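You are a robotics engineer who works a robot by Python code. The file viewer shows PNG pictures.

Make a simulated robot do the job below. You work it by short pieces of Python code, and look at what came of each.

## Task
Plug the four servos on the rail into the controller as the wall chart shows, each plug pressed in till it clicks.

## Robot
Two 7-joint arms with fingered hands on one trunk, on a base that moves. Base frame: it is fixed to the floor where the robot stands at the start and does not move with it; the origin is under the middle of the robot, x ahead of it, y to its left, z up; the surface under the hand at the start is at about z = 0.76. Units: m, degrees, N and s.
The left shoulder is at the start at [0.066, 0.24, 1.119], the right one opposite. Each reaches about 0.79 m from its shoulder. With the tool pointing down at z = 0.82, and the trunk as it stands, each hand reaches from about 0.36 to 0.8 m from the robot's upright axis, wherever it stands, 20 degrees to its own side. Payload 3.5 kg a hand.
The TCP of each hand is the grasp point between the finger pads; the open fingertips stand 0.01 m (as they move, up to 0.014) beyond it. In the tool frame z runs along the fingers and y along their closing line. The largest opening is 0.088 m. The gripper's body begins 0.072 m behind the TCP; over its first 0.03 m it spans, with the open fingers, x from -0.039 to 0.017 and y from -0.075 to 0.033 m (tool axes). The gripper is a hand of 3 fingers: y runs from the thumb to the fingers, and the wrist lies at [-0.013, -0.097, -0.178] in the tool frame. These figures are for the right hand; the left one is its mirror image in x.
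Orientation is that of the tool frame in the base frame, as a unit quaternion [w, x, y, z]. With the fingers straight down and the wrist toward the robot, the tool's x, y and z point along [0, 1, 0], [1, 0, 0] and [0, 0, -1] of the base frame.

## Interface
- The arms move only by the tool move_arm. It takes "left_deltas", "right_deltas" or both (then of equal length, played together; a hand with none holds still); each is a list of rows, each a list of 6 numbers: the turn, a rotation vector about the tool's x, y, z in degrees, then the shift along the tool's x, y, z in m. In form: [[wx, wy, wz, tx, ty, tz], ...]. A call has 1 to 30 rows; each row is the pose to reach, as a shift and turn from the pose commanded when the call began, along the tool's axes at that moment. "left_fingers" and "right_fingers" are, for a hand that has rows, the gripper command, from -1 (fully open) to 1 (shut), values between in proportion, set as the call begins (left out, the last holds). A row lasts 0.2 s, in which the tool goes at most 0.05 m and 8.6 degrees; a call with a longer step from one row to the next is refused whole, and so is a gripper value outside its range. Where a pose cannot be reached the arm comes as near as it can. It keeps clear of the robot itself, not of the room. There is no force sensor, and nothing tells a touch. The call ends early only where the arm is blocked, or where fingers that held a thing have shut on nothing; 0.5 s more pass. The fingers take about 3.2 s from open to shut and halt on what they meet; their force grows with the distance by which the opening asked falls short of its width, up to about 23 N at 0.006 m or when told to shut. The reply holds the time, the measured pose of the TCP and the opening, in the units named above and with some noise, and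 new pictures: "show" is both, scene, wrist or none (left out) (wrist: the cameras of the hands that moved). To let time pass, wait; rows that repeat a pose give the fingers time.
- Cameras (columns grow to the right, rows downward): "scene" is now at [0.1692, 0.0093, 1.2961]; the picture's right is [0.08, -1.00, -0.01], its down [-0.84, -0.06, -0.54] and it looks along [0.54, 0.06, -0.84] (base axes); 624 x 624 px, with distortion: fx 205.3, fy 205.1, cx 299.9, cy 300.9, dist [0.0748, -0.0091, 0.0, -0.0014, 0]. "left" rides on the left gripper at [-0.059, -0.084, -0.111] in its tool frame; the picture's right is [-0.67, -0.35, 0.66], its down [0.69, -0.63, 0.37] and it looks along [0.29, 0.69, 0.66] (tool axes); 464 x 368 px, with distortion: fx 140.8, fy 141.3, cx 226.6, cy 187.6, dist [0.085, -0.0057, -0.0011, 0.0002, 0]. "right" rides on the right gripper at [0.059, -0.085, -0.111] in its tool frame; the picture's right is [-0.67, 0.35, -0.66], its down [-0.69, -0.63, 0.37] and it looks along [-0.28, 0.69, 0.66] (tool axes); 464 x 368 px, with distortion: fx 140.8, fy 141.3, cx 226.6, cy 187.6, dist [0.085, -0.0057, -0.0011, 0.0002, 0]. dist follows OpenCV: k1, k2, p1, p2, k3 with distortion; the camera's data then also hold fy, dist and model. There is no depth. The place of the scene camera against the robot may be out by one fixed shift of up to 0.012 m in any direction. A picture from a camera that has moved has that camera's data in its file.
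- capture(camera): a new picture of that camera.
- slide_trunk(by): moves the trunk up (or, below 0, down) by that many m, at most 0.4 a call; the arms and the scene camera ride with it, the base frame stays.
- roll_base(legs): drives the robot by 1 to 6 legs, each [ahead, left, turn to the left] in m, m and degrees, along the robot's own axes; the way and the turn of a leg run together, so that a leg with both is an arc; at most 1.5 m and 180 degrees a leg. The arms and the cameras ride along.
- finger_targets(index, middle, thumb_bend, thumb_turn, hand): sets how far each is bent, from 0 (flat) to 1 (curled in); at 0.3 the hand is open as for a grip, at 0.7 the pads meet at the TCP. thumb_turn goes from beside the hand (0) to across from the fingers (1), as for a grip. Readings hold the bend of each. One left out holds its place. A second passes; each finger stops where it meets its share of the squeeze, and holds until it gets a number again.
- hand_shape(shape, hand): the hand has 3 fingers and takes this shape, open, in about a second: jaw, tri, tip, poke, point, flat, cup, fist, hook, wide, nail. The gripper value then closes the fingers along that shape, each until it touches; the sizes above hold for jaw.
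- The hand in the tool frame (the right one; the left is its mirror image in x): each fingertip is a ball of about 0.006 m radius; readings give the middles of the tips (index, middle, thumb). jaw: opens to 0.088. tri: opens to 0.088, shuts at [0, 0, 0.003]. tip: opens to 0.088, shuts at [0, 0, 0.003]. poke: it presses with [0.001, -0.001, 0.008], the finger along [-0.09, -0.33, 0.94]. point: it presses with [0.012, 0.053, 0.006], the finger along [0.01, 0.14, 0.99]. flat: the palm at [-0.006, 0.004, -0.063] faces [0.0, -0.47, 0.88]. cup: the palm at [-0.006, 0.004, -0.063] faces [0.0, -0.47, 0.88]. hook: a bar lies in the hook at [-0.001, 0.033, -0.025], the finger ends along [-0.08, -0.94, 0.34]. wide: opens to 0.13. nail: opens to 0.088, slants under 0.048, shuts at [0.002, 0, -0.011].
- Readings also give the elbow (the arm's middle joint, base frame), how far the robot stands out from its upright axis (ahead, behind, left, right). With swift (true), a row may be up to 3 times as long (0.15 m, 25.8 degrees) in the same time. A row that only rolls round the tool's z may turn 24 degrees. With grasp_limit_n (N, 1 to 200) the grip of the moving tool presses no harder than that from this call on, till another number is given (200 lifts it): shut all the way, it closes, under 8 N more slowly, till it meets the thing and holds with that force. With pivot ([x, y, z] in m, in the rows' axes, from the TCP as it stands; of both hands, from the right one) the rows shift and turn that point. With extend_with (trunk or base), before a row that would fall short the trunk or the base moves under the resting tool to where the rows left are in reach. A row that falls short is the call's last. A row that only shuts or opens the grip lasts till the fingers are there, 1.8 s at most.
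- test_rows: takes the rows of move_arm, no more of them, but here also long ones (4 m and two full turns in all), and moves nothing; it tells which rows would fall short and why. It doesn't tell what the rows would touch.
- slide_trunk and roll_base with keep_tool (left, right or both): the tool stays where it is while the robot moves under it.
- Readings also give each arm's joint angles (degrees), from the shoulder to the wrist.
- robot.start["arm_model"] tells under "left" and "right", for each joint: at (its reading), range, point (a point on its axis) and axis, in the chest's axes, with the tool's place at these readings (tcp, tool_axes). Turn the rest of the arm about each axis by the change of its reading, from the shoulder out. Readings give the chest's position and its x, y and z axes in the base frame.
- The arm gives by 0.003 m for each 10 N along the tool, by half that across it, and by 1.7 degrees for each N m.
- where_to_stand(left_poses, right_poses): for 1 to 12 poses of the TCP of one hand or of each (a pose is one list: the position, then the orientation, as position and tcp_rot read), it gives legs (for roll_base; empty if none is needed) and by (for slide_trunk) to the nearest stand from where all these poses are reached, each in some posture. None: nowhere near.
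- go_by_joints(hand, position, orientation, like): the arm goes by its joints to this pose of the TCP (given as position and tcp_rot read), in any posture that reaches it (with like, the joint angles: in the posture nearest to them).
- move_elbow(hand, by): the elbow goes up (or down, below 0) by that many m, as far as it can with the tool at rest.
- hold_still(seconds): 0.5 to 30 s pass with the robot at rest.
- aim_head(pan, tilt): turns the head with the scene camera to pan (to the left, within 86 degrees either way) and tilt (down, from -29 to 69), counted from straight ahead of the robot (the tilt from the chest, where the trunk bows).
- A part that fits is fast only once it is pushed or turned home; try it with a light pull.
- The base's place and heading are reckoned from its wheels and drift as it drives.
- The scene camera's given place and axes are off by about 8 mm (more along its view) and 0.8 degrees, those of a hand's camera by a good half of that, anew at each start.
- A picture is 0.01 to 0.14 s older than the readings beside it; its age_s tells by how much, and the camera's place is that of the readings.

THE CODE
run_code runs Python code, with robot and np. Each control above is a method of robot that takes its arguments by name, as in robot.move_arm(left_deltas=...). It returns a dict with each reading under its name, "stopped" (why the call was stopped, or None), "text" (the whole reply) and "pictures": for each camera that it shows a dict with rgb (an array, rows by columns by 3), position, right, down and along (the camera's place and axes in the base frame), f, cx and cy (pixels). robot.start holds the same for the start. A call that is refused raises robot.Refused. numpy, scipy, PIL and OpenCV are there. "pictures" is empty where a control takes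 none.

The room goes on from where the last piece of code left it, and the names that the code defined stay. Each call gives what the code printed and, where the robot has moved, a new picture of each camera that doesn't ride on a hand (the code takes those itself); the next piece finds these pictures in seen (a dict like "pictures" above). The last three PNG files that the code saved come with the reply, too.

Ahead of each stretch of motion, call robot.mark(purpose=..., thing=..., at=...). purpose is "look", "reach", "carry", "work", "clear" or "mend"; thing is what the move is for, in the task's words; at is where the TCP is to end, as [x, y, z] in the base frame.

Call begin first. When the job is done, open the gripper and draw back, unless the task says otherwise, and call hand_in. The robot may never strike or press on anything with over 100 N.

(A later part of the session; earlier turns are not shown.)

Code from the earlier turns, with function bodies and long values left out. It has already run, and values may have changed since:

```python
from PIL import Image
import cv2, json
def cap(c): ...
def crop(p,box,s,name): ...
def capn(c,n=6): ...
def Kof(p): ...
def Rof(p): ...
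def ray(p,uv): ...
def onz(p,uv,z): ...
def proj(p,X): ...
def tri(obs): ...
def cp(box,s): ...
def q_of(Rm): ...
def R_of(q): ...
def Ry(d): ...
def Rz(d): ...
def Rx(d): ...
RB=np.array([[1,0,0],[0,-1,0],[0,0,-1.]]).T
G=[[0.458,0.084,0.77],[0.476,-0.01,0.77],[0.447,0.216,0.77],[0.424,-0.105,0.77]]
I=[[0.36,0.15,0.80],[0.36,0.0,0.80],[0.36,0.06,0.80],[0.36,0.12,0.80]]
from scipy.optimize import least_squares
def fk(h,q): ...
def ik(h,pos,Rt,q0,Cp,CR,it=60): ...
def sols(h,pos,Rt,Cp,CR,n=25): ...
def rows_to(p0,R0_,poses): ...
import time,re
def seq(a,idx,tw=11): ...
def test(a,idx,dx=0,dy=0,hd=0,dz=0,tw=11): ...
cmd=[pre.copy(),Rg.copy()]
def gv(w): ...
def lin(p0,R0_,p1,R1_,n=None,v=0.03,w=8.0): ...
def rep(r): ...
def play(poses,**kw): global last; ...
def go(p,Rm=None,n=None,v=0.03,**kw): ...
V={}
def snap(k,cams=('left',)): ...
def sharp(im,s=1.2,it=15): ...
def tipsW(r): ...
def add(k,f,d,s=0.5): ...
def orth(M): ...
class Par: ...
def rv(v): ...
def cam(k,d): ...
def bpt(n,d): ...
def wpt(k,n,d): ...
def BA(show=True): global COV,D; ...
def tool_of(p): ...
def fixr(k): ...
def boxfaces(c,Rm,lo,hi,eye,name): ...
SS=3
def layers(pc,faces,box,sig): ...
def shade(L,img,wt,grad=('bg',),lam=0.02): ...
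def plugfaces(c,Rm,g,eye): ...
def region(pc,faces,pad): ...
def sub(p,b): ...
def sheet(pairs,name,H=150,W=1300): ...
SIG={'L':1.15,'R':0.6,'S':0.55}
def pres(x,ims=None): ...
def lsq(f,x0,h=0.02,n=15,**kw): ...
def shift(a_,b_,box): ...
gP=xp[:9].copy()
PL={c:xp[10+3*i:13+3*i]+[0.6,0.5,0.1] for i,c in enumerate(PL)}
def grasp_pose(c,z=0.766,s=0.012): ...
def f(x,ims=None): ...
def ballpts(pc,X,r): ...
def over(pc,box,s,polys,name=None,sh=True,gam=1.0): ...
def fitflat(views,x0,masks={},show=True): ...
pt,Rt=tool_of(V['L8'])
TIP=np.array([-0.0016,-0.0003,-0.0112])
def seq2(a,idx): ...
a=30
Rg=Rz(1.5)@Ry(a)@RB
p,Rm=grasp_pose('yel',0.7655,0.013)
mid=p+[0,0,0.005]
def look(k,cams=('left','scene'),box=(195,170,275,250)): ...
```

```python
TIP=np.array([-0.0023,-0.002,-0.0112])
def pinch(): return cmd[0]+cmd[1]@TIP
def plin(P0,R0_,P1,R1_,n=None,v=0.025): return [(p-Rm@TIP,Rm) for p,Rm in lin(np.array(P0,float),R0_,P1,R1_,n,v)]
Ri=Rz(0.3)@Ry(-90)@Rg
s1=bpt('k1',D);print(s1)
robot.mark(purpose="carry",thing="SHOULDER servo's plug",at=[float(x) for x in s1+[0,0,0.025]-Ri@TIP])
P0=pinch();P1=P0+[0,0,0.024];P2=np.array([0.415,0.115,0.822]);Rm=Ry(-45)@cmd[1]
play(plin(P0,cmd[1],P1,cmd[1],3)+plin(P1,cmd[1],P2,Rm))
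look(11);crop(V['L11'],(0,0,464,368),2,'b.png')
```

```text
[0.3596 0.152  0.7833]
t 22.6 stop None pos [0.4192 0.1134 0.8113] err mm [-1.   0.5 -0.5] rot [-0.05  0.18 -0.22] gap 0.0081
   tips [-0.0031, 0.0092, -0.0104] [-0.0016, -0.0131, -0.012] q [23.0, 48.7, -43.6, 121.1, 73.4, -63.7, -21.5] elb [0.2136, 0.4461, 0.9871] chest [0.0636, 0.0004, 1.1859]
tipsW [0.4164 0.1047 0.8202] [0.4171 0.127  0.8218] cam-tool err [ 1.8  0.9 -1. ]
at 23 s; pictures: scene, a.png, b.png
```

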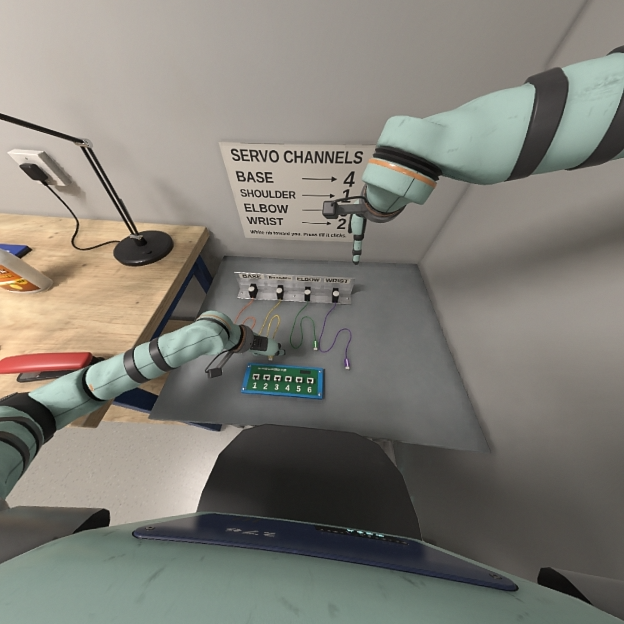

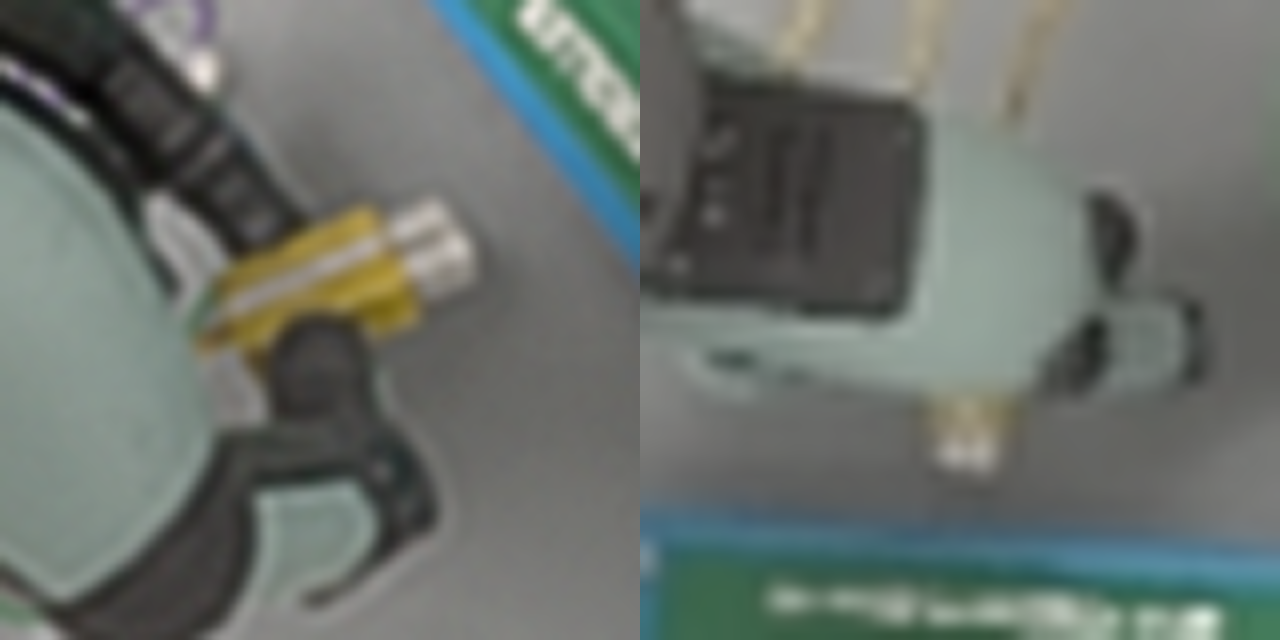

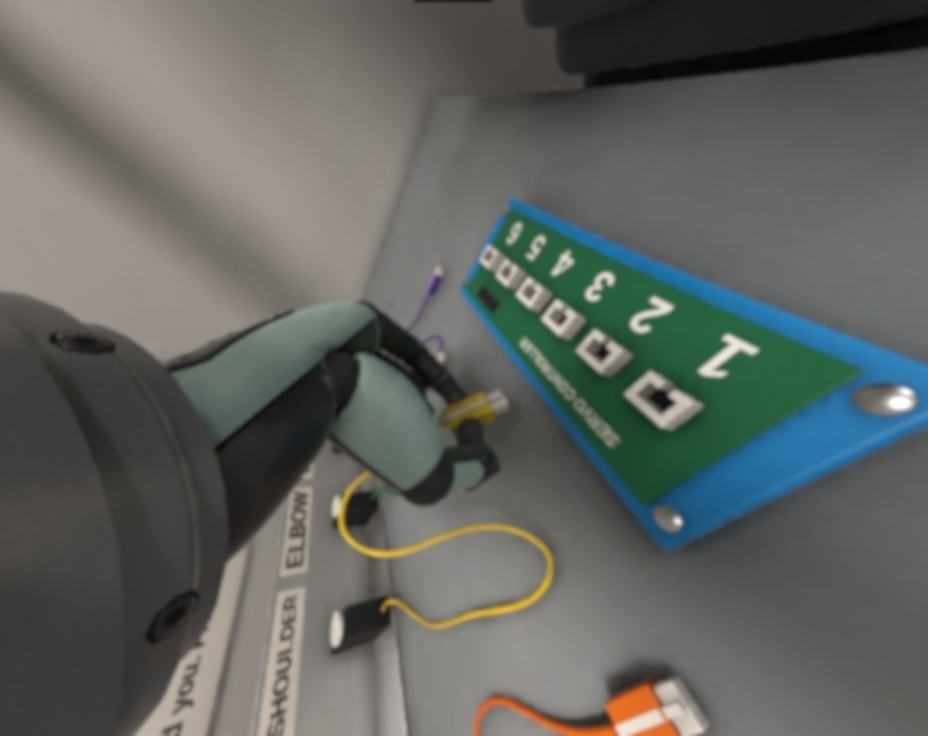

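```python
play(plin(pinch(),cmd[1],s1+[-0.002,0,0.031],Ri))
look(12);crop(sharp(V['L12']['rgb']),(170,90,464,368),4,'b.png');crop(sharp(V['L11']['rgb']),(205,90,464,285),5,'c.png')
```

```text
t 24.3 stop None pos [0.3681 0.15   0.8113] err mm [-0.3  0.   0.5] rot [-0.16  0.16  0.06] gap 0.0075
   tips [-0.0037, 0.0077, -0.0098] [-0.0016, -0.0131, -0.012] q [-17.2, 45.1, -35.1, 129.8, 10.4, -18.5, -49.9] elb [0.0142, 0.4405, 0.9746] chest [0.0625, 0.0011, 1.1866]
tipsW [0.36   0.1428 0.8139] [0.359  0.1636 0.8163] cam-tool err [1.8 0.6 1.2]
at 25 s; pictures: scene, a.png, b.png, c.png
```

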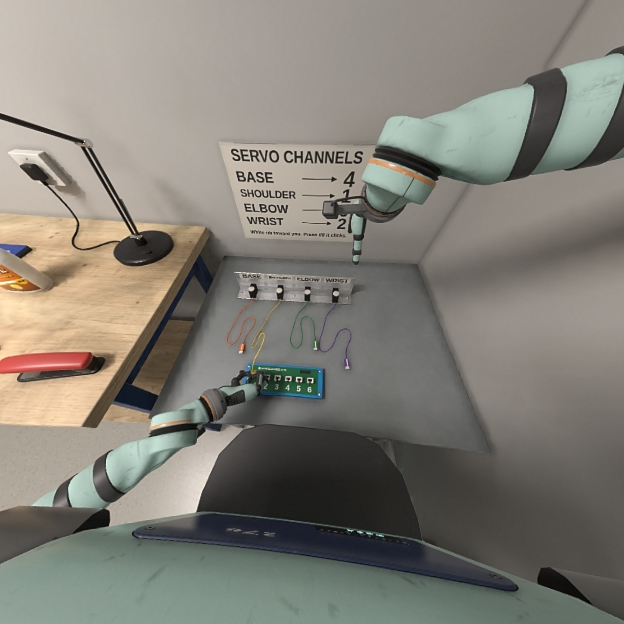

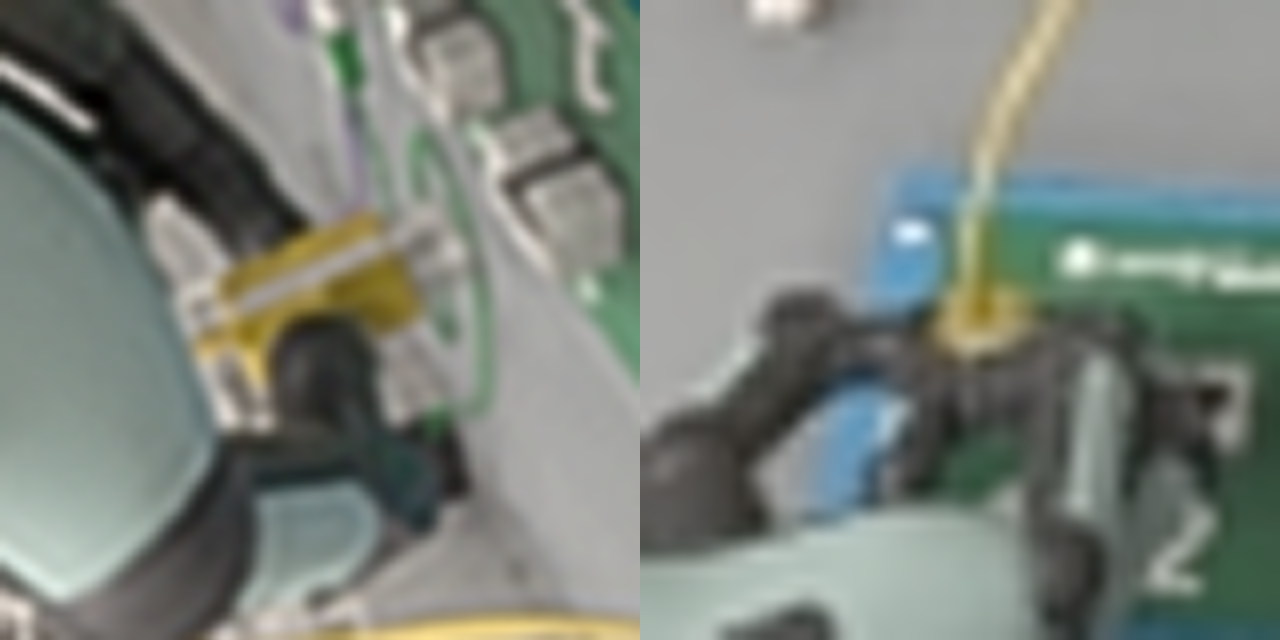

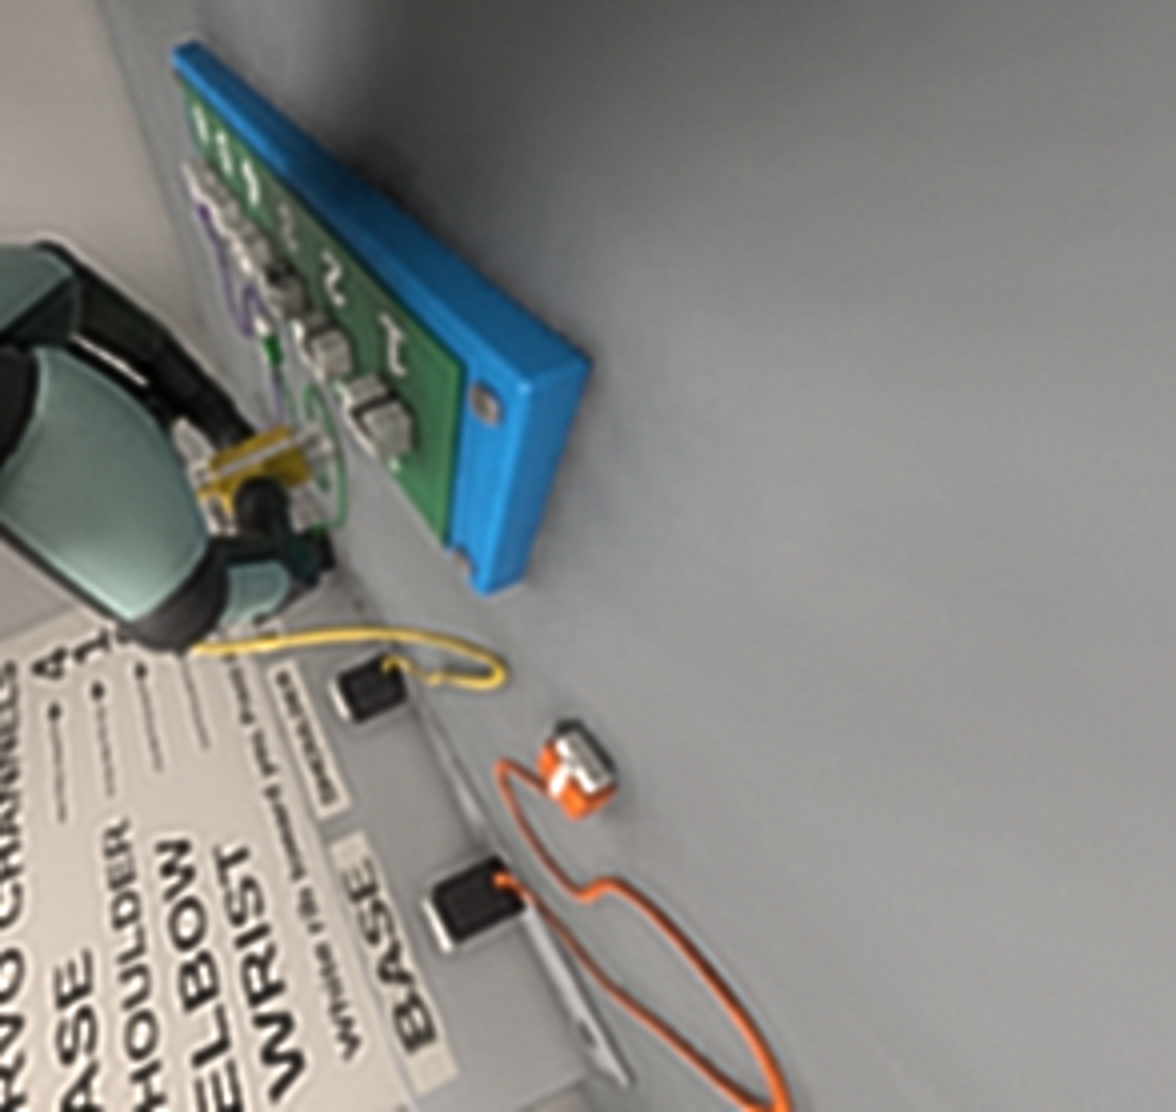

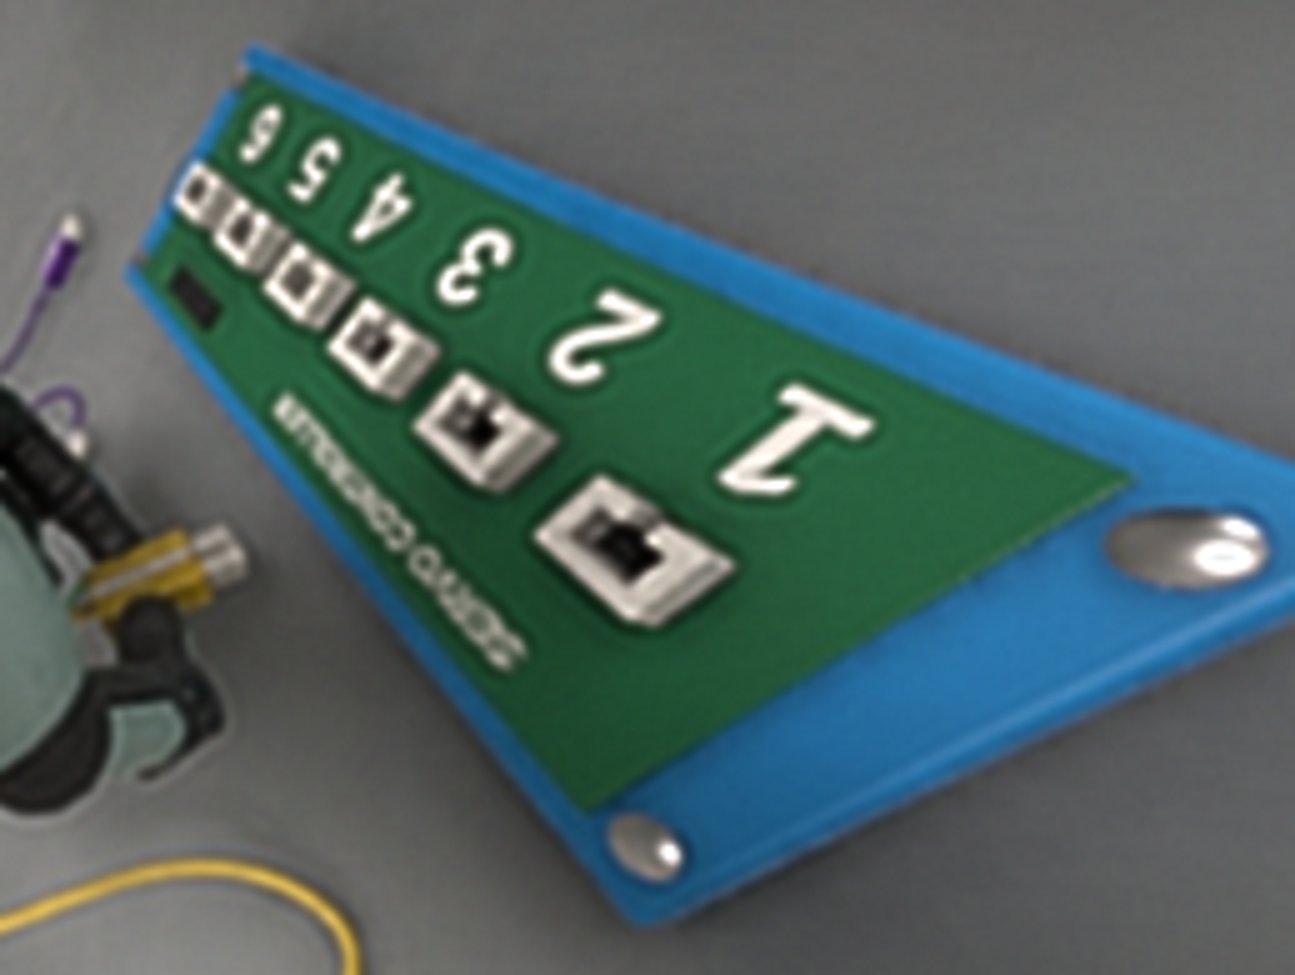

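```python
BP=np.array([D['B'][0],D['B'][1],D['B'][3]]);BR=rv([0,0,D['B'][2]])
# board geometry in mm: blue hx,hy,depth; green hx,hy,h; socket x0, top, rim hx,hy, low hx,hy, rim height, cavity hx,hy, slot half
gB=np.array([39.5,110,12,34,97,1.5,0,11.6,6,8.8,5.3,8.1,3,3,5.6,1.4])
def bw(P): return BP+(np.array(P,float)/1000)@BR.T
def sockpos(i): return bw([gB[6],(3.5-i)*30,gB[7]])
def boardfaces(g,eye):
    bx,by,bd,gx,gy,gh,x0,zt,rx,ry,lx,ly,rh,cx,cy,sl=g;m=1e-3
    F=[boxfaces(BP,BR,np.array([-bx,-by,-bd])*m,np.array([bx,by,0])*m,eye,'B'),boxfaces(BP,BR,np.array([-gx,-gy,0])*m,np.array([gx,gy,gh])*m,eye,'G')]
    el=BR.T@(eye-BP)*1000
    for i in sorted(range(1,7),key=lambda i:-abs((3.5-i)*30-el[1])):
        y=(3.5-i)*30;s='s%d'%i
        F.append(boxfaces(BP,BR,np.array([x0-lx,y-ly,gh])*m,np.array([x0+lx,y+ly,zt-rh])*m,eye,s+'l'))
        F.append(boxfaces(BP,BR,np.array([x0-rx,y-ry,zt-rh])*m,np.array([x0+rx,y+ry,zt])*m,eye,s+'r'))
        q=lambda a,b,c,d:bw([[x0+a,y+c,zt],[x0+b,y+c,zt],[x0+b,y+d,zt],[x0+a,y+d,zt]])
        G_=[(s+'c1',q(-cx,cx,-cy,-cy/3)),(s+'c2',q(-cx,cx,-cy/3,cy/3)),(s+'c3',q(-cx,cx,cy/3,cy)),(s+'sl',q(-rx,-cx,-sl,sl))]
        if el[0]<x0-rx: G_.append((s+'sv',bw([[x0-rx,y-sl,zt],[x0-rx,y+sl,zt],[x0-lx,y+sl,gh],[x0-lx,y-sl,gh]])))
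        F.append(G_)
    return F
class Patch:
    def __init__(s,p,box,m,sig):
        s.box=box;s.m=m;s.sig=sig;s.img=sub(p,box);x0,y0,x1,y1=box;s.w=x1-x0;s.h=y1-y0
        X,Y=np.meshgrid(x0+(np.arange(s.w*SS)+.5)/SS-.5,y0+(np.arange(s.h*SS)+.5)/SS-.5)
        n=cv2.undistortPointsIter(np.stack([X,Y],-1).reshape(-1,1,2),Kof(p),np.array(p['dist'],float),None,None,(3,40,1e-9)).reshape(X.shape+(2,))*p['f']
        s.X=n[...,0].astype(np.float32);s.Y=n[...,1].astype(np.float32);s.lo=n.reshape(-1,2).min(0);s.hi=n.reshape(-1,2).max(0);s.keys=None
    def layers(s,PF):
        rem=np.ones_like(s.X);L={}
        for grp in PF[::-1]:
            tot=0
            for n,lo,hi,E in grp:
                if lo[0]>s.hi[0] or lo[1]>s.hi[1] or hi[0]<s.lo[0] or hi[1]<s.lo[1]: continue
                ms=np.clip(E[:,0,None,None]*s.X+E[:,1,None,None]*s.Y+E[:,2,None,None],0,1)
                m=np.maximum(ms[0]+ms[2]-1,0)*np.maximum(ms[1]+ms[3]-1,0)
                L[n]=L.get(n,0)+m*rem;tot=tot+m
            if not np.isscalar(tot): rem=rem*np.maximum(1-tot,0)
        L['bg']=rem
        return {n:cv2.GaussianBlur(cv2.resize(m,(s.w,s.h),interpolation=cv2.INTER_AREA),(9,9),s.sig,borderType=cv2.BORDER_REPLICATE) for n,m in L.items() if m.max()>0}
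    def res(s,PF,ims=None):
        e,f,_=shade(s.layers(PF),s.img,s.m,grad=('bg','Gz+'),lam=0.05)
        if ims is not None: ims.append((s.img,f*(.4+.6*np.minimum(s.m,1)[...,None])))
        return e[np.repeat(s.m.ravel()>0,3)]/12
def pf(pc,faces,off=(0,0)):
    Rc=Rof(pc);out=[]
    for g in faces:
        o=[]
        for n,W in g:
            c=(W-pc['position'])@Rc;N=np.cross(c,np.roll(c,-1,0));N*=np.sign(N@c.mean(0))[:,None]
            E=N*[1,1,pc['f']]/(np.hypot(N[:,0],N[:,1])[:,None]+1e-15);E[:,2]-=E[:,:2]@off;E=E*SS;E[:,2]+=.5
            if c[:,2].min()>0.005: uv=c[:,:2]/c[:,2:]*pc['f'];lo=uv.min(0)-3;hi=uv.max(0)+3
            else: lo=[-1e9]*2;hi=[1e9]*2
            o.append((n,lo,hi,E.astype(np.float32)))
        out.append(o)
    return out
def moved(pc,x,piv):
    Q=rv(np.radians(x[3:6]));q=dict(pc);Rc=Q@Rof(pc)
    q.update(position=piv+Q@(pc['position']-piv)+x[:3]/1000,right=Rc[:,0],down=Rc[:,1],along=Rc[:,2]);return q
def vis(pc,X):
    c=(np.atleast_2d(X)-pc['position'])@Rof(pc);return (c[:,2]>0.01).all() and (np.hypot(c[:,0],c[:,1])/c[:,2]<2.4).all()
def fill(m,pc,W,pad,val=0):
    if not vis(pc,W): return
    t=np.zeros(m.shape,np.uint8);cv2.fillConvexPoly(t,cv2.convexHull(np.round(proj(pc,W)).astype(np.int32)),1)
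    if pad: t=cv2.dilate(t,cv2.getStructuringElement(cv2.MORPH_ELLIPSE,(2*pad+1,2*pad+1)))
    m[t>0]=val
FILLED=[]
def boardmask(k,pc):
    m=np.ones(pc['rgb'].shape[:2]);pad=2 if k[0]=='L' else 1
    rect=lambda a,b,c,d,z=1.5:bw([[a,c,z],[b,c,z],[b,d,z],[a,d,z]])
    for i in range(1,7): y=(3.5-i)*30;fill(m,pc,rect(-29,-11,y-6,y+6),pad)
    fill(m,pc,rect(19,28,-3,80),pad);fill(m,pc,rect(19,30,-78,-45),pad)
    for sx in(1,-1):
        for sy in(1,-1): t=np.linspace(0,6.28,12);fill(m,pc,bw(np.c_[30*sx+3.8*np.cos(t),103.3*sy+3.8*np.sin(t),t*0+1]),pad)
    for i in FILLED: y=(3.5-i)*30;fill(m,pc,np.r_[rect(-5.5,4.5,y-7,y+7,11),rect(-5.5,4.5,y-7,y+7,35)],pad)
    if k[0]=='L': cv2.fillPoly(m,[np.array([[0,140],[190,145],[215,172],[238,192],[255,190],[258,210],[254,245],[215,255],[110,368],[0,368]])],0)
    return m
def boardpatches(k,pc,extra=None):
    M=boardmask(k,pc);H,W=M.shape;out=[]
    if extra is not None: extra(M)
    def addp(Wp,pad):
        if not vis(pc,Wp): return
        t=np.zeros_like(M);fill(t,pc,Wp,pad,1);t*=M
        if t.sum()<25: return
        ys,xs=np.nonzero(t);b=(max(0,xs.min()-2),max(0,ys.min()-2),min(W,xs.max()+3),min(H,ys.max()+3))
        out.append(Patch(pc,b,t[b[1]:b[3],b[0]:b[2]].copy(),SIG[k[0]]));M[t>0]=0
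    cub=lambda a,b,c,d,e,f:bw([[x,y,z] for x in(a,b) for y in(c,d) for z in(e,f)])
    for i in range(1,7): y=(3.5-i)*30;addp(cub(-6,6,y-9,y+9,1.5,11.6),3 if k[0]=='L' else 2)
    for sy in(1,-1):
        for sx in(1,-1): addp(cub(sx*15,sx*40,sy*90,sy*110,-12,1.5),3)
    for sx in(1,-1):
        for y in(-50,0,50): addp(cub(sx*33,sx*40,y-8,y+8,-12,1.5),3)
    return out
def fitcam(k,pc=None,extra=None,it=2):
    pc0=cam(k,D);x=np.zeros(6);piv=np.array(V[k]['r']['left_position']) if k[0]=='L' else BP
    for _ in range(it):
        PT=boardpatches(k,moved(pc0,x,piv),extra)
        def f(x,ims=None):
            pc=moved(pc0,x,piv);PF=pf(pc,boardfaces(gB,pc['position']))
            return np.concatenate([p.res(PF,ims) for p in PT]+[x/[1.2,1.2,1.2,.25,.25,.25]*2])
        so=lsq(f,x,n=7,loss='soft_l1',f_scale=1.5);x=so.x
    print(k,x.round(2),so.sd.round(2),'rms',np.sqrt((so.fun**2).mean()).round(2))
    FC[k]=moved(pc0,x,piv);PTS[k]=PT;XC[k]=(pc0,x,piv);return f,x
FC={};PTS={};XC={}
t=time.time()
for k in ('L3','L5','L9','L10','L11','L12','S4'): f,x=fitcam(k)
print(time.time()-t)
ims=[]
for k in ('L10','L11','L12'):
    PF=pf(FC[k],boardfaces(gB,FC[k]['position']))
    for p in PTS[k]: p.res(PF,ims)
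sheet(ims,'a.png',110)
```

```text
L3 [-0.56  0.42 -2.7  -0.14  0.53  0.1 ] [0.07 0.11 0.17 0.04 0.05 0.03] rms 0.44
L5 [-0.33 -0.04  0.8   0.1  -0.91 -0.09] [0.04 0.04 0.12 0.03 0.06 0.03] rms 0.59
L9 [-0.32  0.   -0.01 -0.02 -0.87  0.14] [0.03 0.02 0.08 0.02 0.05 0.02] rms 0.5
L10 [-0.23  0.04 -0.23 -0.05 -0.81  0.14] [0.03 0.02 0.08 0.02 0.04 0.02] rms 0.52
L11 [-2.59 -0.77 -0.02 -0.12 -0.3   0.02] [0.03 0.02 0.06 0.02 0.05 0.01] rms 0.54
L12 [-5.56  1.43  1.01  0.9   1.08  0.59] [0.12 0.08 0.08 0.04 0.07 0.04] rms 0.75
S4 [-0.44  0.18  0.68 -0.02 -0.21  0.15] [0.08 0.04 0.27 0.1  0.18 0.04] rms 0.64
12.390618801116943
at 25 s; pictures: a.png
```

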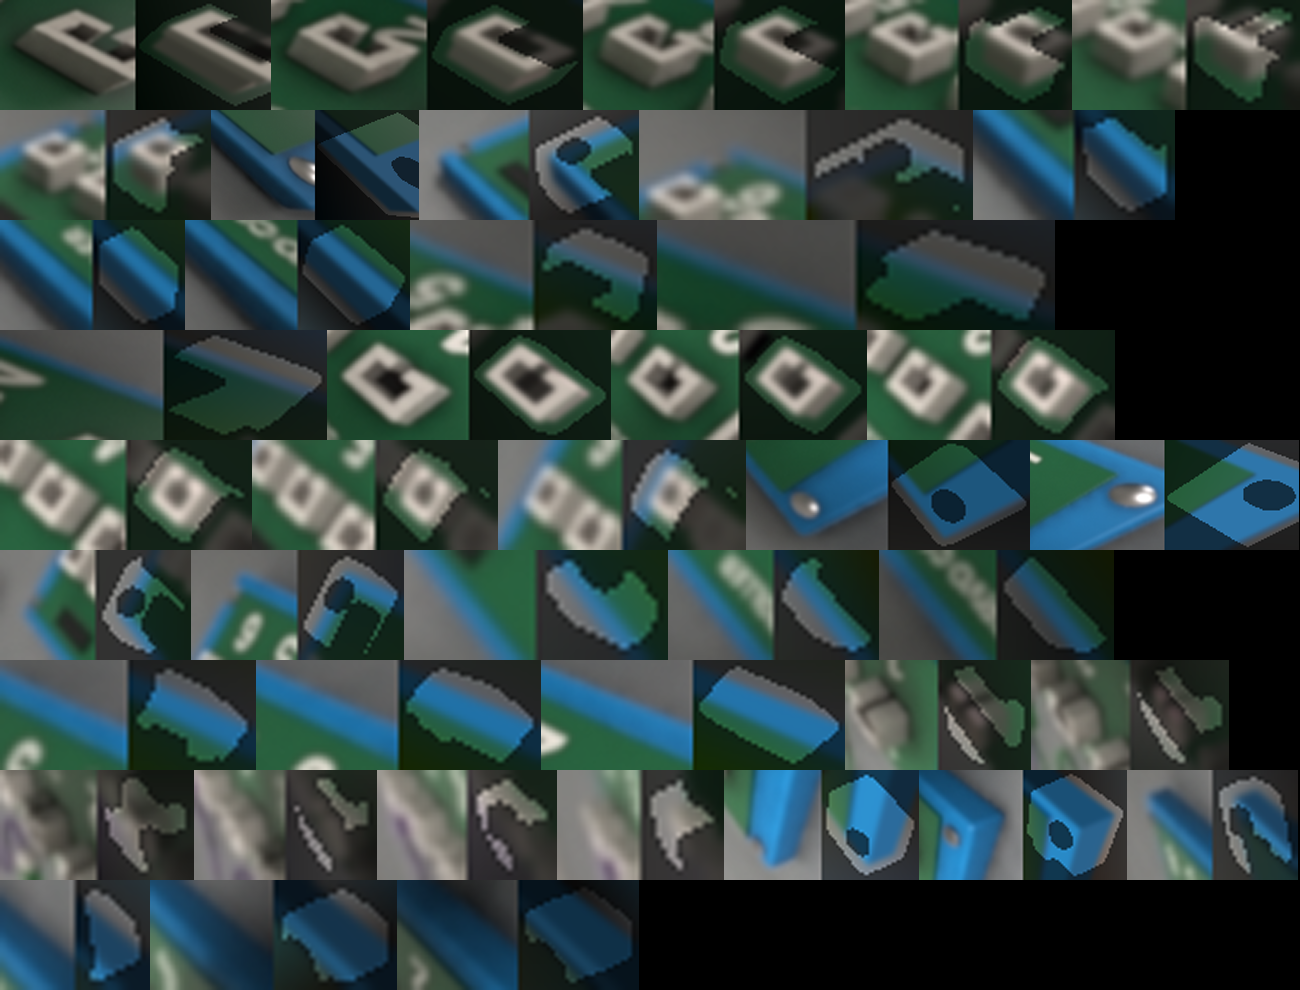

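```python
cub=lambda a,b,c,d,e,f:bw([[x,y,z] for x in(a,b) for y in(c,d) for z in(e,f)])
def boardmask(k,pc):
    m=np.ones(pc['rgb'].shape[:2]);pad=2 if k[0]=='L' else 1
    rect=lambda a,b,c,d,z=1.5:bw([[a,c,z],[b,c,z],[b,d,z],[a,d,z]])
    low=pc['position'][2]<0.85
    for i in range(1,7): y=(3.5-i)*30;fill(m,pc,rect(-28,-12,y-5.5,y+5.5),pad)
    fill(m,pc,rect(20,27,-3,80),pad);fill(m,pc,rect(19,30,-78,-45),pad)
    for i in range(1,7):
        y=(3.5-i)*30
        if low: fill(m,pc,cub(-6,6,y-9,y+9,1.5,11.6),1,1)
        else: fill(m,pc,cub(-4,6,y-8.5,y+8.5,1.5,11.6),0,1)
    for sx in(1,-1):
        for sy in(1,-1): t=np.linspace(0,6.28,12);fill(m,pc,bw(np.c_[30*sx+3.8*np.cos(t),103.3*sy+3.8*np.sin(t),t*0+1]),pad)
    for i in V[k].get('filled',[]): y=(3.5-i)*30;fill(m,pc,cub(-5.5,4.5,y-7,y+7,11,35),pad)
    if k[0]=='L': cv2.fillPoly(m,[np.array([[0,140],[190,145],[215,172],[238,192],[252,191],[256,210],[254,245],[215,255],[110,368],[0,368]])],0)
    return m
def fitcam(k,extra=None,it=2,x=None):
    pc0=cam(k,D);x=np.zeros(6) if x is None else np.array(x,float);piv=np.array(V[k]['r']['left_position']) if k[0]=='L' else BP
    for _ in range(it):
        PT=boardpatches(k,moved(pc0,x,piv),extra)
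        def f(x,ims=None):
            pc=moved(pc0,x,piv);PF=pf(pc,boardfaces(gB,pc['position']))
            return np.concatenate([p.res(PF,ims) for p in PT]+[x/[2,2,2,.4,.4,.4]]*4)
        so=lsq(f,x,n=8,loss='soft_l1',f_scale=1.5);x=so.x
    print(k,x.round(2),so.sd.round(2),'rms',np.sqrt((so.fun**2).mean()).round(2))
    FC[k]=moved(pc0,x,piv);PTS[k]=PT;XC[k]=(pc0,x,piv)
ks=['L3','L4','L5','L9','L11','L12','S4','S0','R0']
for k in ks: fitcam(k,it=2)
def vres(k,x,g):
    pc0,_,piv=XC[k];pc=moved(pc0,x,piv);PF=pf(pc,boardfaces(g,pc['position']))
    return np.concatenate([p.res(PF) for p in PTS[k]]+[x/[2,2,2,.4,.4,.4]]*4)
gB0=gB.copy();ng=len(gB)
def F(z): return np.concatenate([vres(k,z[ng+6*i:ng+6*i+6],z[:ng]) for i,k in enumerate(ks)]+[(z[:ng]-gB0)/.5])
def J(z,h=.02):
    bl=[]
    for i,k in enumerate(ks):
        x=z[ng+6*i:ng+6*i+6];f0=vres(k,x,z[:ng]);B=np.zeros((len(f0),len(z)))
        for j in range(ng): B[:,j]=(vres(k,x,z[:ng]+h*np.eye(ng)[j])-f0)/h
        for j in range(6): B[:,ng+6*i+j]=(vres(k,x+h*np.eye(6)[j],z[:ng])-f0)/h
        bl.append(B)
    return np.vstack(bl+[np.eye(len(z))[:ng]/.5])
t=time.time();so=least_squares(F,np.r_[gB,np.ravel([XC[k][1] for k in ks])],jac=J,max_nfev=8,loss='soft_l1',f_scale=1.5);print(time.time()-t)
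gB=so.x[:ng].copy();print(gB.round(2))
for i,k in enumerate(ks): fitcam(k,it=1,x=so.x[ng+6*i:ng+6*i+6])
ims=[]
for k in ('L9','L11','L12'):
    PF=pf(FC[k],boardfaces(gB,FC[k]['position']))
    for p in (PTS[k][:2] if k!='L12' else PTS[k]): p.res(PF,ims)
sheet(ims,'a.png',170)
```

```text
L3 [-0.48  0.59 -2.89 -0.18  0.58  0.15] [0.07 0.11 0.16 0.04 0.05 0.03] rms 0.45
L4 [-0.24  0.39 -1.35 -0.13  0.36  0.2 ] [0.04 0.06 0.12 0.03 0.05 0.03] rms 0.55
L5 [-0.29  0.06  0.48  0.1  -0.74 -0.02] [0.04 0.04 0.11 0.03 0.06 0.03] rms 0.61
L9 [-0.23  0.1   0.09 -0.02 -0.92  0.17] [0.03 0.02 0.08 0.02 0.04 0.02] rms 0.53
L11 [-2.6  -0.76  0.01 -0.12 -0.32  0.02] [0.03 0.02 0.06 0.02 0.05 0.01] rms 0.54
L12 [-9.52  3.89  4.09  1.17 -0.08  1.24] [0.12 0.08 0.08 0.04 0.07 0.05] rms 0.78
S4 [-0.41  0.18  0.66 -0.03 -0.36  0.14] [0.09 0.04 0.29 0.13 0.18 0.04] rms 0.64
S0 [-0.28 -0.12 -0.72 -0.02 -0.05  0.25] [0.07 0.03 0.19 0.1  0.14 0.04] rms 0.79
R0 [-0.24 -0.06  1.09  0.02  0.68  0.27] [0.07 0.02 0.41 0.12 0.2  0.04] rms 0.61
36.9763023853302
[ 39.35 109.64  10.48  33.91  97.2    2.13   0.32  12.6    6.39   8.65   6.63   8.51   7.96   3.     5.34   1.46]
L3 [-0.76  1.06 -2.77 -0.44  0.65  0.25] [0.07 0.1  0.15 0.04 0.05 0.03] rms 0.43
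L4 [-0.36  0.2  -1.04 -0.24  0.55  0.12] [0.04 0.06 0.12 0.03 0.05 0.03] rms 0.51
L5 [-0.83  0.24 -1.37 -0.22  0.7   0.22] [0.04 0.04 0.12 0.03 0.06 0.03] rms 0.55
L9 [-0.6   0.11 -0.73 -0.18  0.1   0.25] [0.03 0.02 0.07 0.02 0.04 0.02] rms 0.42
L11 [-1.55 -0.8  -0.46 -0.16  0.85 -0.01] [0.03 0.02 0.07 0.02 0.05 0.01] rms 0.48
L12 [-2.76 -0.51 -0.23  0.52  0.52  0.21] [0.08 0.06 0.05 0.03 0.06 0.04] rms 0.63
S4 [-0.15  0.28  1.61 -0.19  0.19  0.12] [0.08 0.05 0.28 0.13 0.17 0.04] rms 0.6
S0 [-0.03 -0.11  0.28 -0.27  0.59  0.16] [0.07 0.03 0.18 0.1  0.17 0.04] rms 0.71
R0 [-0.25  0.08 -0.55 -0.    1.16  0.08] [0.06 0.02 0.4  0.12 0.21 0.04] rms 0.5
at 25 s; pictures: a.png
```

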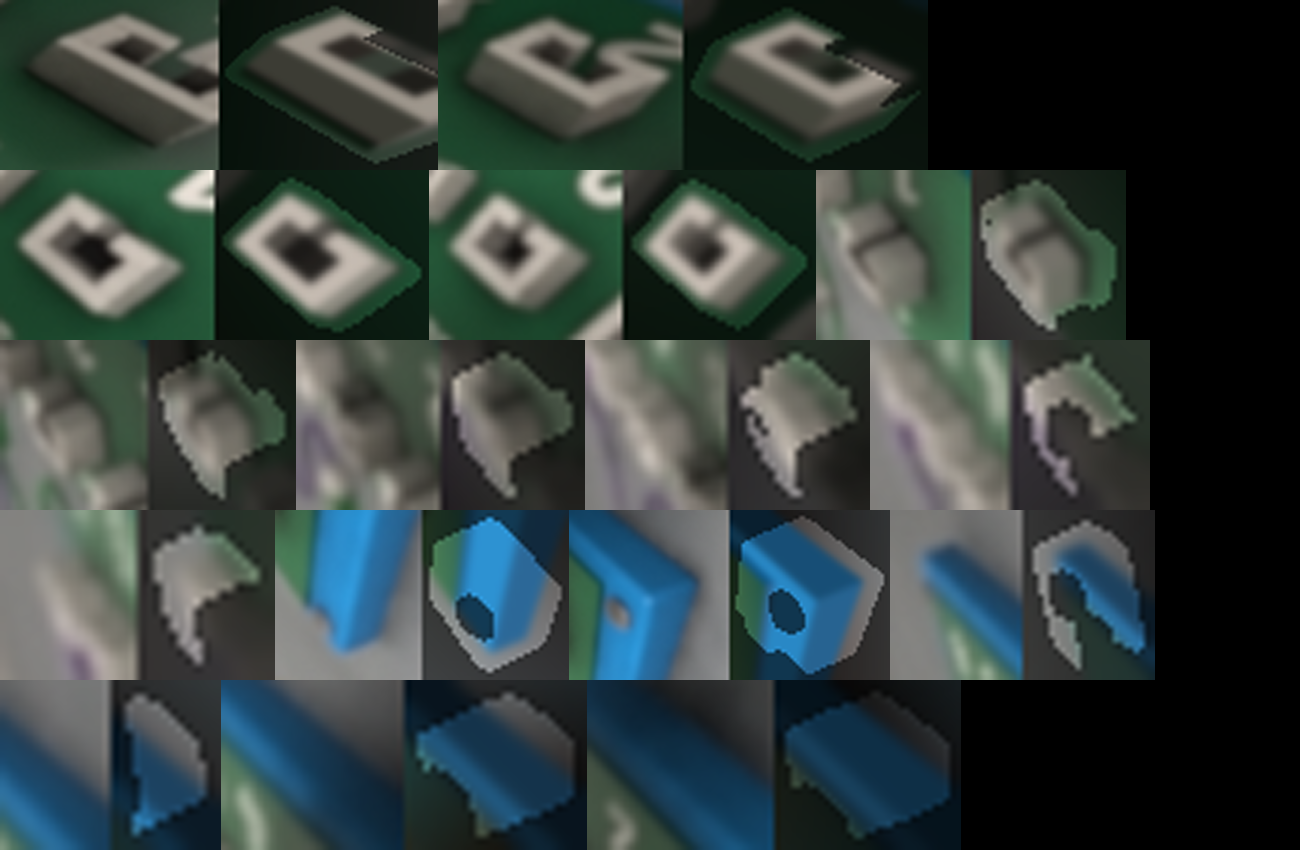

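```python
# bx,by,bd,bevel, gx,gy,gh, x0,zt, far,near,ry, cx,cy,slot
gB=np.array([39.8,110,11,1.0,34,97.1,1.8,0.2,12.3,6.3,6.5,8.6,3.0,5.4,1.5])
def sockpos(i): return bw([gB[7],(3.5-i)*30,gB[8]])
def boardfaces(g,eye):
    bx,by,bd,bv,gx,gy,gh,x0,zt,xf,xn,ry,cx,cy,sl=g;m=1e-3
    el=BR.T@(eye-BP)*1000
    def facing(n,P,out):
        P=np.array(P,float);N=np.cross(P[1]-P[0],P[2]-P[0]);N*=np.sign(N@out)
        return [(n,bw(P))] if (el-P[0])@N>0 else []
    B=facing('Bz+',[[-bx+bv,-by+bv,0],[bx-bv,-by+bv,0],[bx-bv,by-bv,0],[-bx+bv,by-bv,0]],[0,0,1])
    for s in(1,-1):
        B+=facing('Bx%d'%s,[[s*bx,-by+bv,-bv],[s*bx,by-bv,-bv],[s*bx,by-bv,-bd],[s*bx,-by+bv,-bd]],[s,0,0])
        B+=facing('Bcx%d'%s,[[s*bx,-by+bv/2,-bv],[s*bx,by-bv/2,-bv],[s*(bx-bv),by-bv,0],[s*(bx-bv),-by+bv,0]],[s,0,1])
        B+=facing('By%d'%s,[[-bx+bv,s*by,-bv],[bx-bv,s*by,-bv],[bx-bv,s*by,-bd],[-bx+bv,s*by,-bd]],[0,s,0])
        B+=facing('Bcy%d'%s,[[-bx+bv/2,s*by,-bv],[bx-bv/2,s*by,-bv],[bx-bv,s*(by-bv),0],[-bx+bv,s*(by-bv),0]],[0,s,1])
        for u in(1,-1): B+=facing('Bv',[[s*bx,u*(by-bv),-bv],[s*(bx-bv),u*by,-bv],[s*(bx-bv),u*by,-bd],[s*bx,u*(by-bv),-bd]],[s,u,0])
    bf=lambda lo,hi,n:boxfaces(BP,BR,np.array(lo)*m,np.array(hi)*m,eye,n)
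    F=[B,bf([-gx,-gy,0],[gx,gy,gh],'G')]
    for i in sorted(range(1,7),key=lambda i:-abs((3.5-i)*30-el[1])):
        y=(3.5-i)*30;s='s%d'%i
        q=lambda a,b,c,d,z=zt:bw([[x0+a,y+c,z],[x0+b,y+c,z],[x0+b,y+d,z],[x0+a,y+d,z]])
        def wall(n,a,b,c,d,o):
            return [(s+n,bw([[x0+a,y+b,zt],[x0+c,y+d,zt],[x0+c,y+d,gh],[x0+a,y+b,gh]]))] if (el[0]-x0-a)*o[0]+(el[1]-y-b)*o[1]>0 else []
        F.append([(s+'fl',q(-cx,cx,-cy,cy,gh))])
        def iw(n,a,b,c,d,o):
            if (el[0]-x0-a)*o[0]+(el[1]-y-b)*o[1]<=0: return []
            zm=zt-5
            return [(s+n+t,bw([[x0+a,y+b,z1],[x0+c,y+d,z1],[x0+c,y+d,z0],[x0+a,y+b,z0]])) for t,z0,z1 in(('u',zm,zt),('d',gh,zm))]
        F.append(iw('if',cx,-cy,cx,cy,(-1,0))+iw('ir',-cx,-cy,cx,-cy,(0,1))+iw('il',-cx,cy,cx,cy,(0,-1))+iw('in',-cx,-cy,-cx,-sl,(1,0))+iw('in',-cx,sl,-cx,cy,(1,0)))
        F.append(wall('sl',-xn,-sl,-cx,-sl,(0,1))+wall('sl',-xn,sl,-cx,sl,(0,-1)))
        F.append(wall('of',xf,-ry,xf,ry,(1,0))+wall('ol',-xn,ry,xf,ry,(0,1))+wall('or',-xn,-ry,xf,-ry,(0,-1))+wall('on',-xn,-ry,-xn,-sl,(-1,0))+wall('on',-xn,sl,-xn,ry,(-1,0))+
          [(s+'t',q(*r_)) for r_ in((cx,xf,-ry,ry),(-cx,cx,cy,ry),(-cx,cx,-ry,-cy),(-xn,-cx,sl,ry),(-xn,-cx,-ry,-sl))])
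    return F
def pf(pc,faces,off=(0,0)):
    W=np.array([w for g in faces for n,w in g]);c=(W-pc['position'])@Rof(pc)
    N=np.cross(c,np.roll(c,-1,1));N*=np.sign((N*c.mean(1)[:,None]).sum(-1))[...,None]
    E=N*[1,1,pc['f']]/(np.hypot(N[...,0],N[...,1])[...,None]+1e-15);E[...,2]-=E[...,:2]@np.array(off,float);E=E*SS;E[...,2]+=.5;E=E.astype(np.float32)
    uv=c[...,:2]/np.maximum(c[...,2:],1e-4)*pc['f'];lo=uv.min(1)-2;hi=uv.max(1)+2;out=[];j=0
    for g in faces:
        o=[]
        for n,_ in g: o.append((n,lo[j],hi[j],E[j]));j+=1
        out.append(o)
    return out
ks=['L3','L4','L5','L9','L11','L12','S4','S0','R0']
for k in ks: fitcam(k,it=1,x=XC[k][1])
gB0=gB.copy();ng=len(gB)
t=time.time();so=least_squares(F,np.r_[gB,np.ravel([XC[k][1] for k in ks])],jac=J,max_nfev=12,loss='soft_l1',f_scale=1.5);print(time.time()-t)
gB=so.x[:ng].copy();print(gB.round(2))
for i,k in enumerate(ks): fitcam(k,it=1,x=so.x[ng+6*i:ng+6*i+6])
for k in ('L9','L11','L12','S4','R0'):
    PF=pf(FC[k],boardfaces(gB,FC[k]['position']));o=[]
    for f_ in (0.7,0.85,1,1.15,1.3):
        c=[]
        for p in PTS[k][:3]: p.sig=SIG[k[0]]*f_;c.append(round((p.res(PF)**2).mean(),2));p.sig=SIG[k[0]]
        o.append(np.array(c))
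    print(k,*o)
ims=[]
for k in ('L9','L11','L12','R0'):
    PF=pf(FC[k],boardfaces(gB,FC[k]['position']))
    for p in PTS[k][:2]: p.res(PF,ims)
sheet(ims,'a.png',200)
crop(sharp(V['L12']['rgb']),(298,262,334,300),16,'b.png')
```

```text
L3 [-1.32  0.41 -1.05 -0.16 -0.    0.08] [0.08 0.11 0.16 0.04 0.06 0.03] rms 0.4
L4 [-0.61  0.18 -0.16 -0.18  0.01  0.09] [0.04 0.06 0.11 0.03 0.05 0.03] rms 0.52
L5 [-0.59  0.07 -0.22 -0.03 -0.03  0.03] [0.04 0.04 0.12 0.02 0.06 0.03] rms 0.61
L9 [-0.6   0.04 -0.4  -0.09 -0.24  0.11] [0.03 0.02 0.08 0.02 0.05 0.02] rms 0.55
L11 [-1.91 -0.42 -0.14  0.08  0.84  0.07] [0.03 0.02 0.08 0.02 0.06 0.01] rms 0.49
L12 [-3.02  0.31 -0.83  0.3   0.22 -0.03] [0.08 0.06 0.05 0.03 0.06 0.04] rms 0.69
S4 [-0.34  0.2   1.31 -0.04  0.21  0.19] [0.09 0.05 0.29 0.14 0.17 0.05] rms 0.59
S0 [-0.13  0.02 -0.5   0.07  0.7   0.36] [0.08 0.04 0.2  0.11 0.17 0.04] rms 0.7
R0 [-0.33  0.21 -0.68  0.47  0.5   0.11] [0.08 0.03 0.4  0.15 0.17 0.05] rms 0.52
46.43365979194641
[ 39.94 109.79  11.54   1.61  33.9   97.26   2.91  -0.47  11.43   6.28   6.44   8.61   3.03   5.42   1.77]
L3 [-1.73  0.75 -2.3  -0.25  0.17  0.17] [0.08 0.1  0.16 0.04 0.06 0.03] rms 0.41
L4 [-1.25  0.25 -1.73 -0.19  0.35  0.11] [0.04 0.06 0.13 0.03 0.06 0.03] rms 0.49
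L5 [-1.65  0.51 -1.87 -0.32  0.28  0.37] [0.04 0.04 0.1  0.02 0.06 0.03] rms 0.55
L9 [-1.66  0.44 -2.35 -0.39  0.33  0.51] [0.03 0.02 0.07 0.02 0.04 0.02] rms 0.46
L11 [-3.16 -0.6   0.09 -0.13 -0.53  0.04] [0.04 0.02 0.08 0.02 0.06 0.01] rms 0.42
L12 [-2.55 -0.31 -1.75  0.47  0.45 -0.13] [0.08 0.06 0.05 0.03 0.06 0.03] rms 0.62
S4 [-0.72  0.29  0.2   0.27 -0.61  0.27] [0.09 0.05 0.28 0.14 0.23 0.05] rms 0.59
S0 [-0.55  0.03 -1.24  0.12 -0.61  0.29] [0.08 0.04 0.19 0.12 0.18 0.05] rms 0.72
R0 [-0.85  0.04 -1.47  0.25 -0.26  0.19] [0.08 0.03 0.37 0.13 0.16 0.05] rms 0.48
L9 [0.49 0.26 0.27] [0.48 0.22 0.21] [0.49 0.22 0.21] [0.53 0.25 0.25] [0.58 0.3  0.33]
L11 [0.29 0.32 0.24] [0.24 0.26 0.18] [0.25 0.27 0.2 ] [0.3  0.33 0.29] [0.39 0.44 0.44]
L12 [0.8  0.74 0.62] [0.75 0.66 0.54] [0.73 0.6  0.48] [0.73 0.58 0.45] [0.75 0.57 0.43]
S4 [0.41 0.68 0.74] [0.4  0.6  0.66] [0.48 0.56 0.62] [0.67 0.63 0.64] [0.93 0.79 0.73]
R0 [0.77 0.2  0.12] [0.61 0.17 0.09] [0.64 0.16 0.08] [0.79 0.16 0.08] [0.99 0.16 0.08]
at 25 s; pictures: a.png, b.png
```

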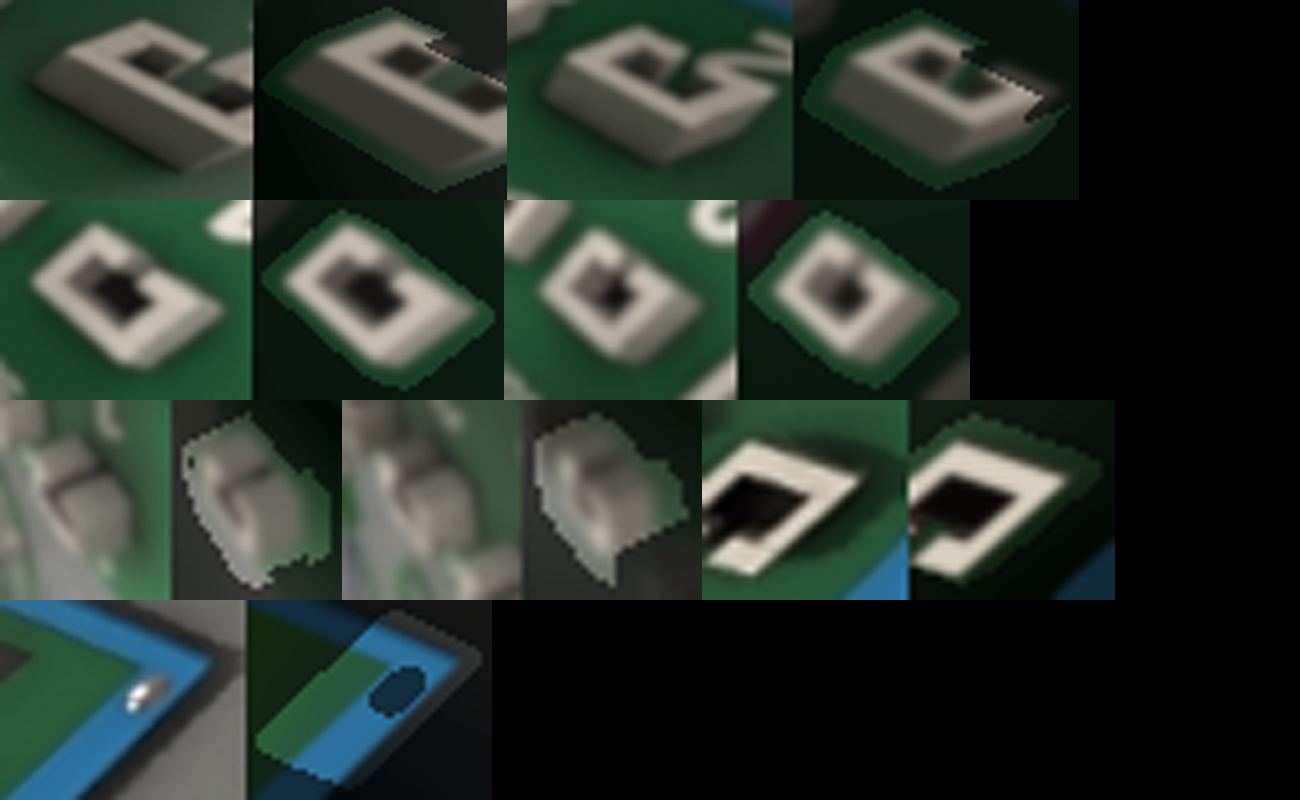

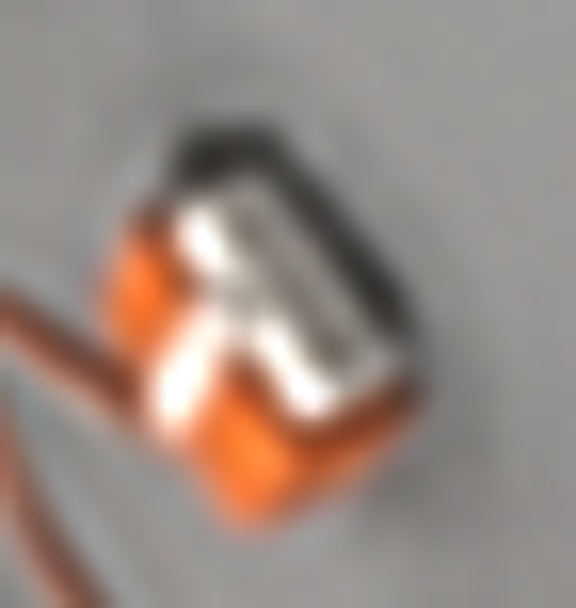

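```python
SIG={'L':1.08,'R':0.56,'S':0.52}
fitcam('L10',x=XC['L9'][1],it=1);fitcam('S9',x=XC['S4'][1],it=1)
def plugpatch(k,pc,c,Rm,mask=None,pad=3):
    b,m=region(pc,plugfaces(c,Rm,gP,pc['position']),pad);yy,xx=np.mgrid[b[1]:b[3],b[0]:b[2]]
    if mask: m=m*mask(xx,yy)
    return Patch(pc,b,m,SIG[k[0]])
items=[('L9',0,lambda x,y:(x>221)&(np.hypot(x-224.3,y-193)>7)&(np.hypot(x-236.4,y-221)>8)&(x-222>(y-210)*.8)),('S9',0,lambda x,y:(abs(x-284.5)<3.6)&(y>343)),
 ('L11',1,None),('L12',1,lambda x,y:x>304.5),('S4',1,None),('S0',1,None),('L5',2,lambda x,y:(y<216.5)&(x>227)&(np.hypot(x-231,y-198.5)>7.5)),('R0',2,None),('S4',2,None),('S0',2,None),('L3',2,lambda xx,yy:((xx-252.5)*.8-(yy-235)*.6>2.5))]
P3=np.array([[446,83.9,0],[436.5,218.5,2],[446.5,85.7,1]])
PTp=[plugpatch(k,FC[k],np.r_[P3[j,:2],764]/1000,Rz(P3[j,2]),m) for k,j,m in items]
def f(x,ims=None):
    out=[]
    for i,(k,j,m) in enumerate(items):
        q=x[9+4*j:13+4*j];pc=FC[k]
        out.append(PTp[i].res(pf(pc,plugfaces(q[:3]/1000,Rz(q[3]),x[:9],pc['position']),x[21+2*i:23+2*i]),ims))
    return np.concatenate(out+[x[21:]/.2,(x[:9]-gP)/.5,[(x[11]-x[19])/.2]])
so=lsq(f,np.r_[gP,np.ravel([[p[0],p[1],764,p[2]] for p in P3]),np.zeros(2*len(items))],n=12,loss='soft_l1',f_scale=1.5)
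print(so.x.round(2));print(so.sd[:21].round(2));ims=[];f(so.x,ims);sheet(ims,'a.png',170);xq=so.x
print('table',BP[2]*1000-gB[2],'sock',sockpos(1))
```

```text
L10 [-1.69  0.51 -2.75 -0.46  0.44  0.58] [0.03 0.02 0.07 0.02 0.04 0.02] rms 0.48
S9 [-0.71  0.25  0.06  0.33 -0.84  0.31] [0.09 0.04 0.27 0.14 0.22 0.05] rms 0.6
[ 21.9   13.01   7.39   8.1   10.38   4.24   2.63   1.2    2.43 444.78  83.72 762.93   0.35 435.59 218.5  764.84   2.64 445.98  86.3  763.29   1.26   0.19
   0.16  -0.25  -0.72  -0.18  -0.69   0.6    0.32  -0.15  -0.18  -0.05  -0.11  -0.05  -0.65   0.39   0.01   0.05  -0.29   0.13  -0.11  -0.12  -0.59]
[0.05 0.04 0.09 0.05 0.03 0.07 0.03 0.06 0.1  0.23 0.28 0.28 0.22 0.19 0.1  0.25 0.05 0.14 0.14 0.35 0.12]
table 760.146459455445 sock [0.3592 0.152  0.7831]
at 25 s; pictures: a.png
```

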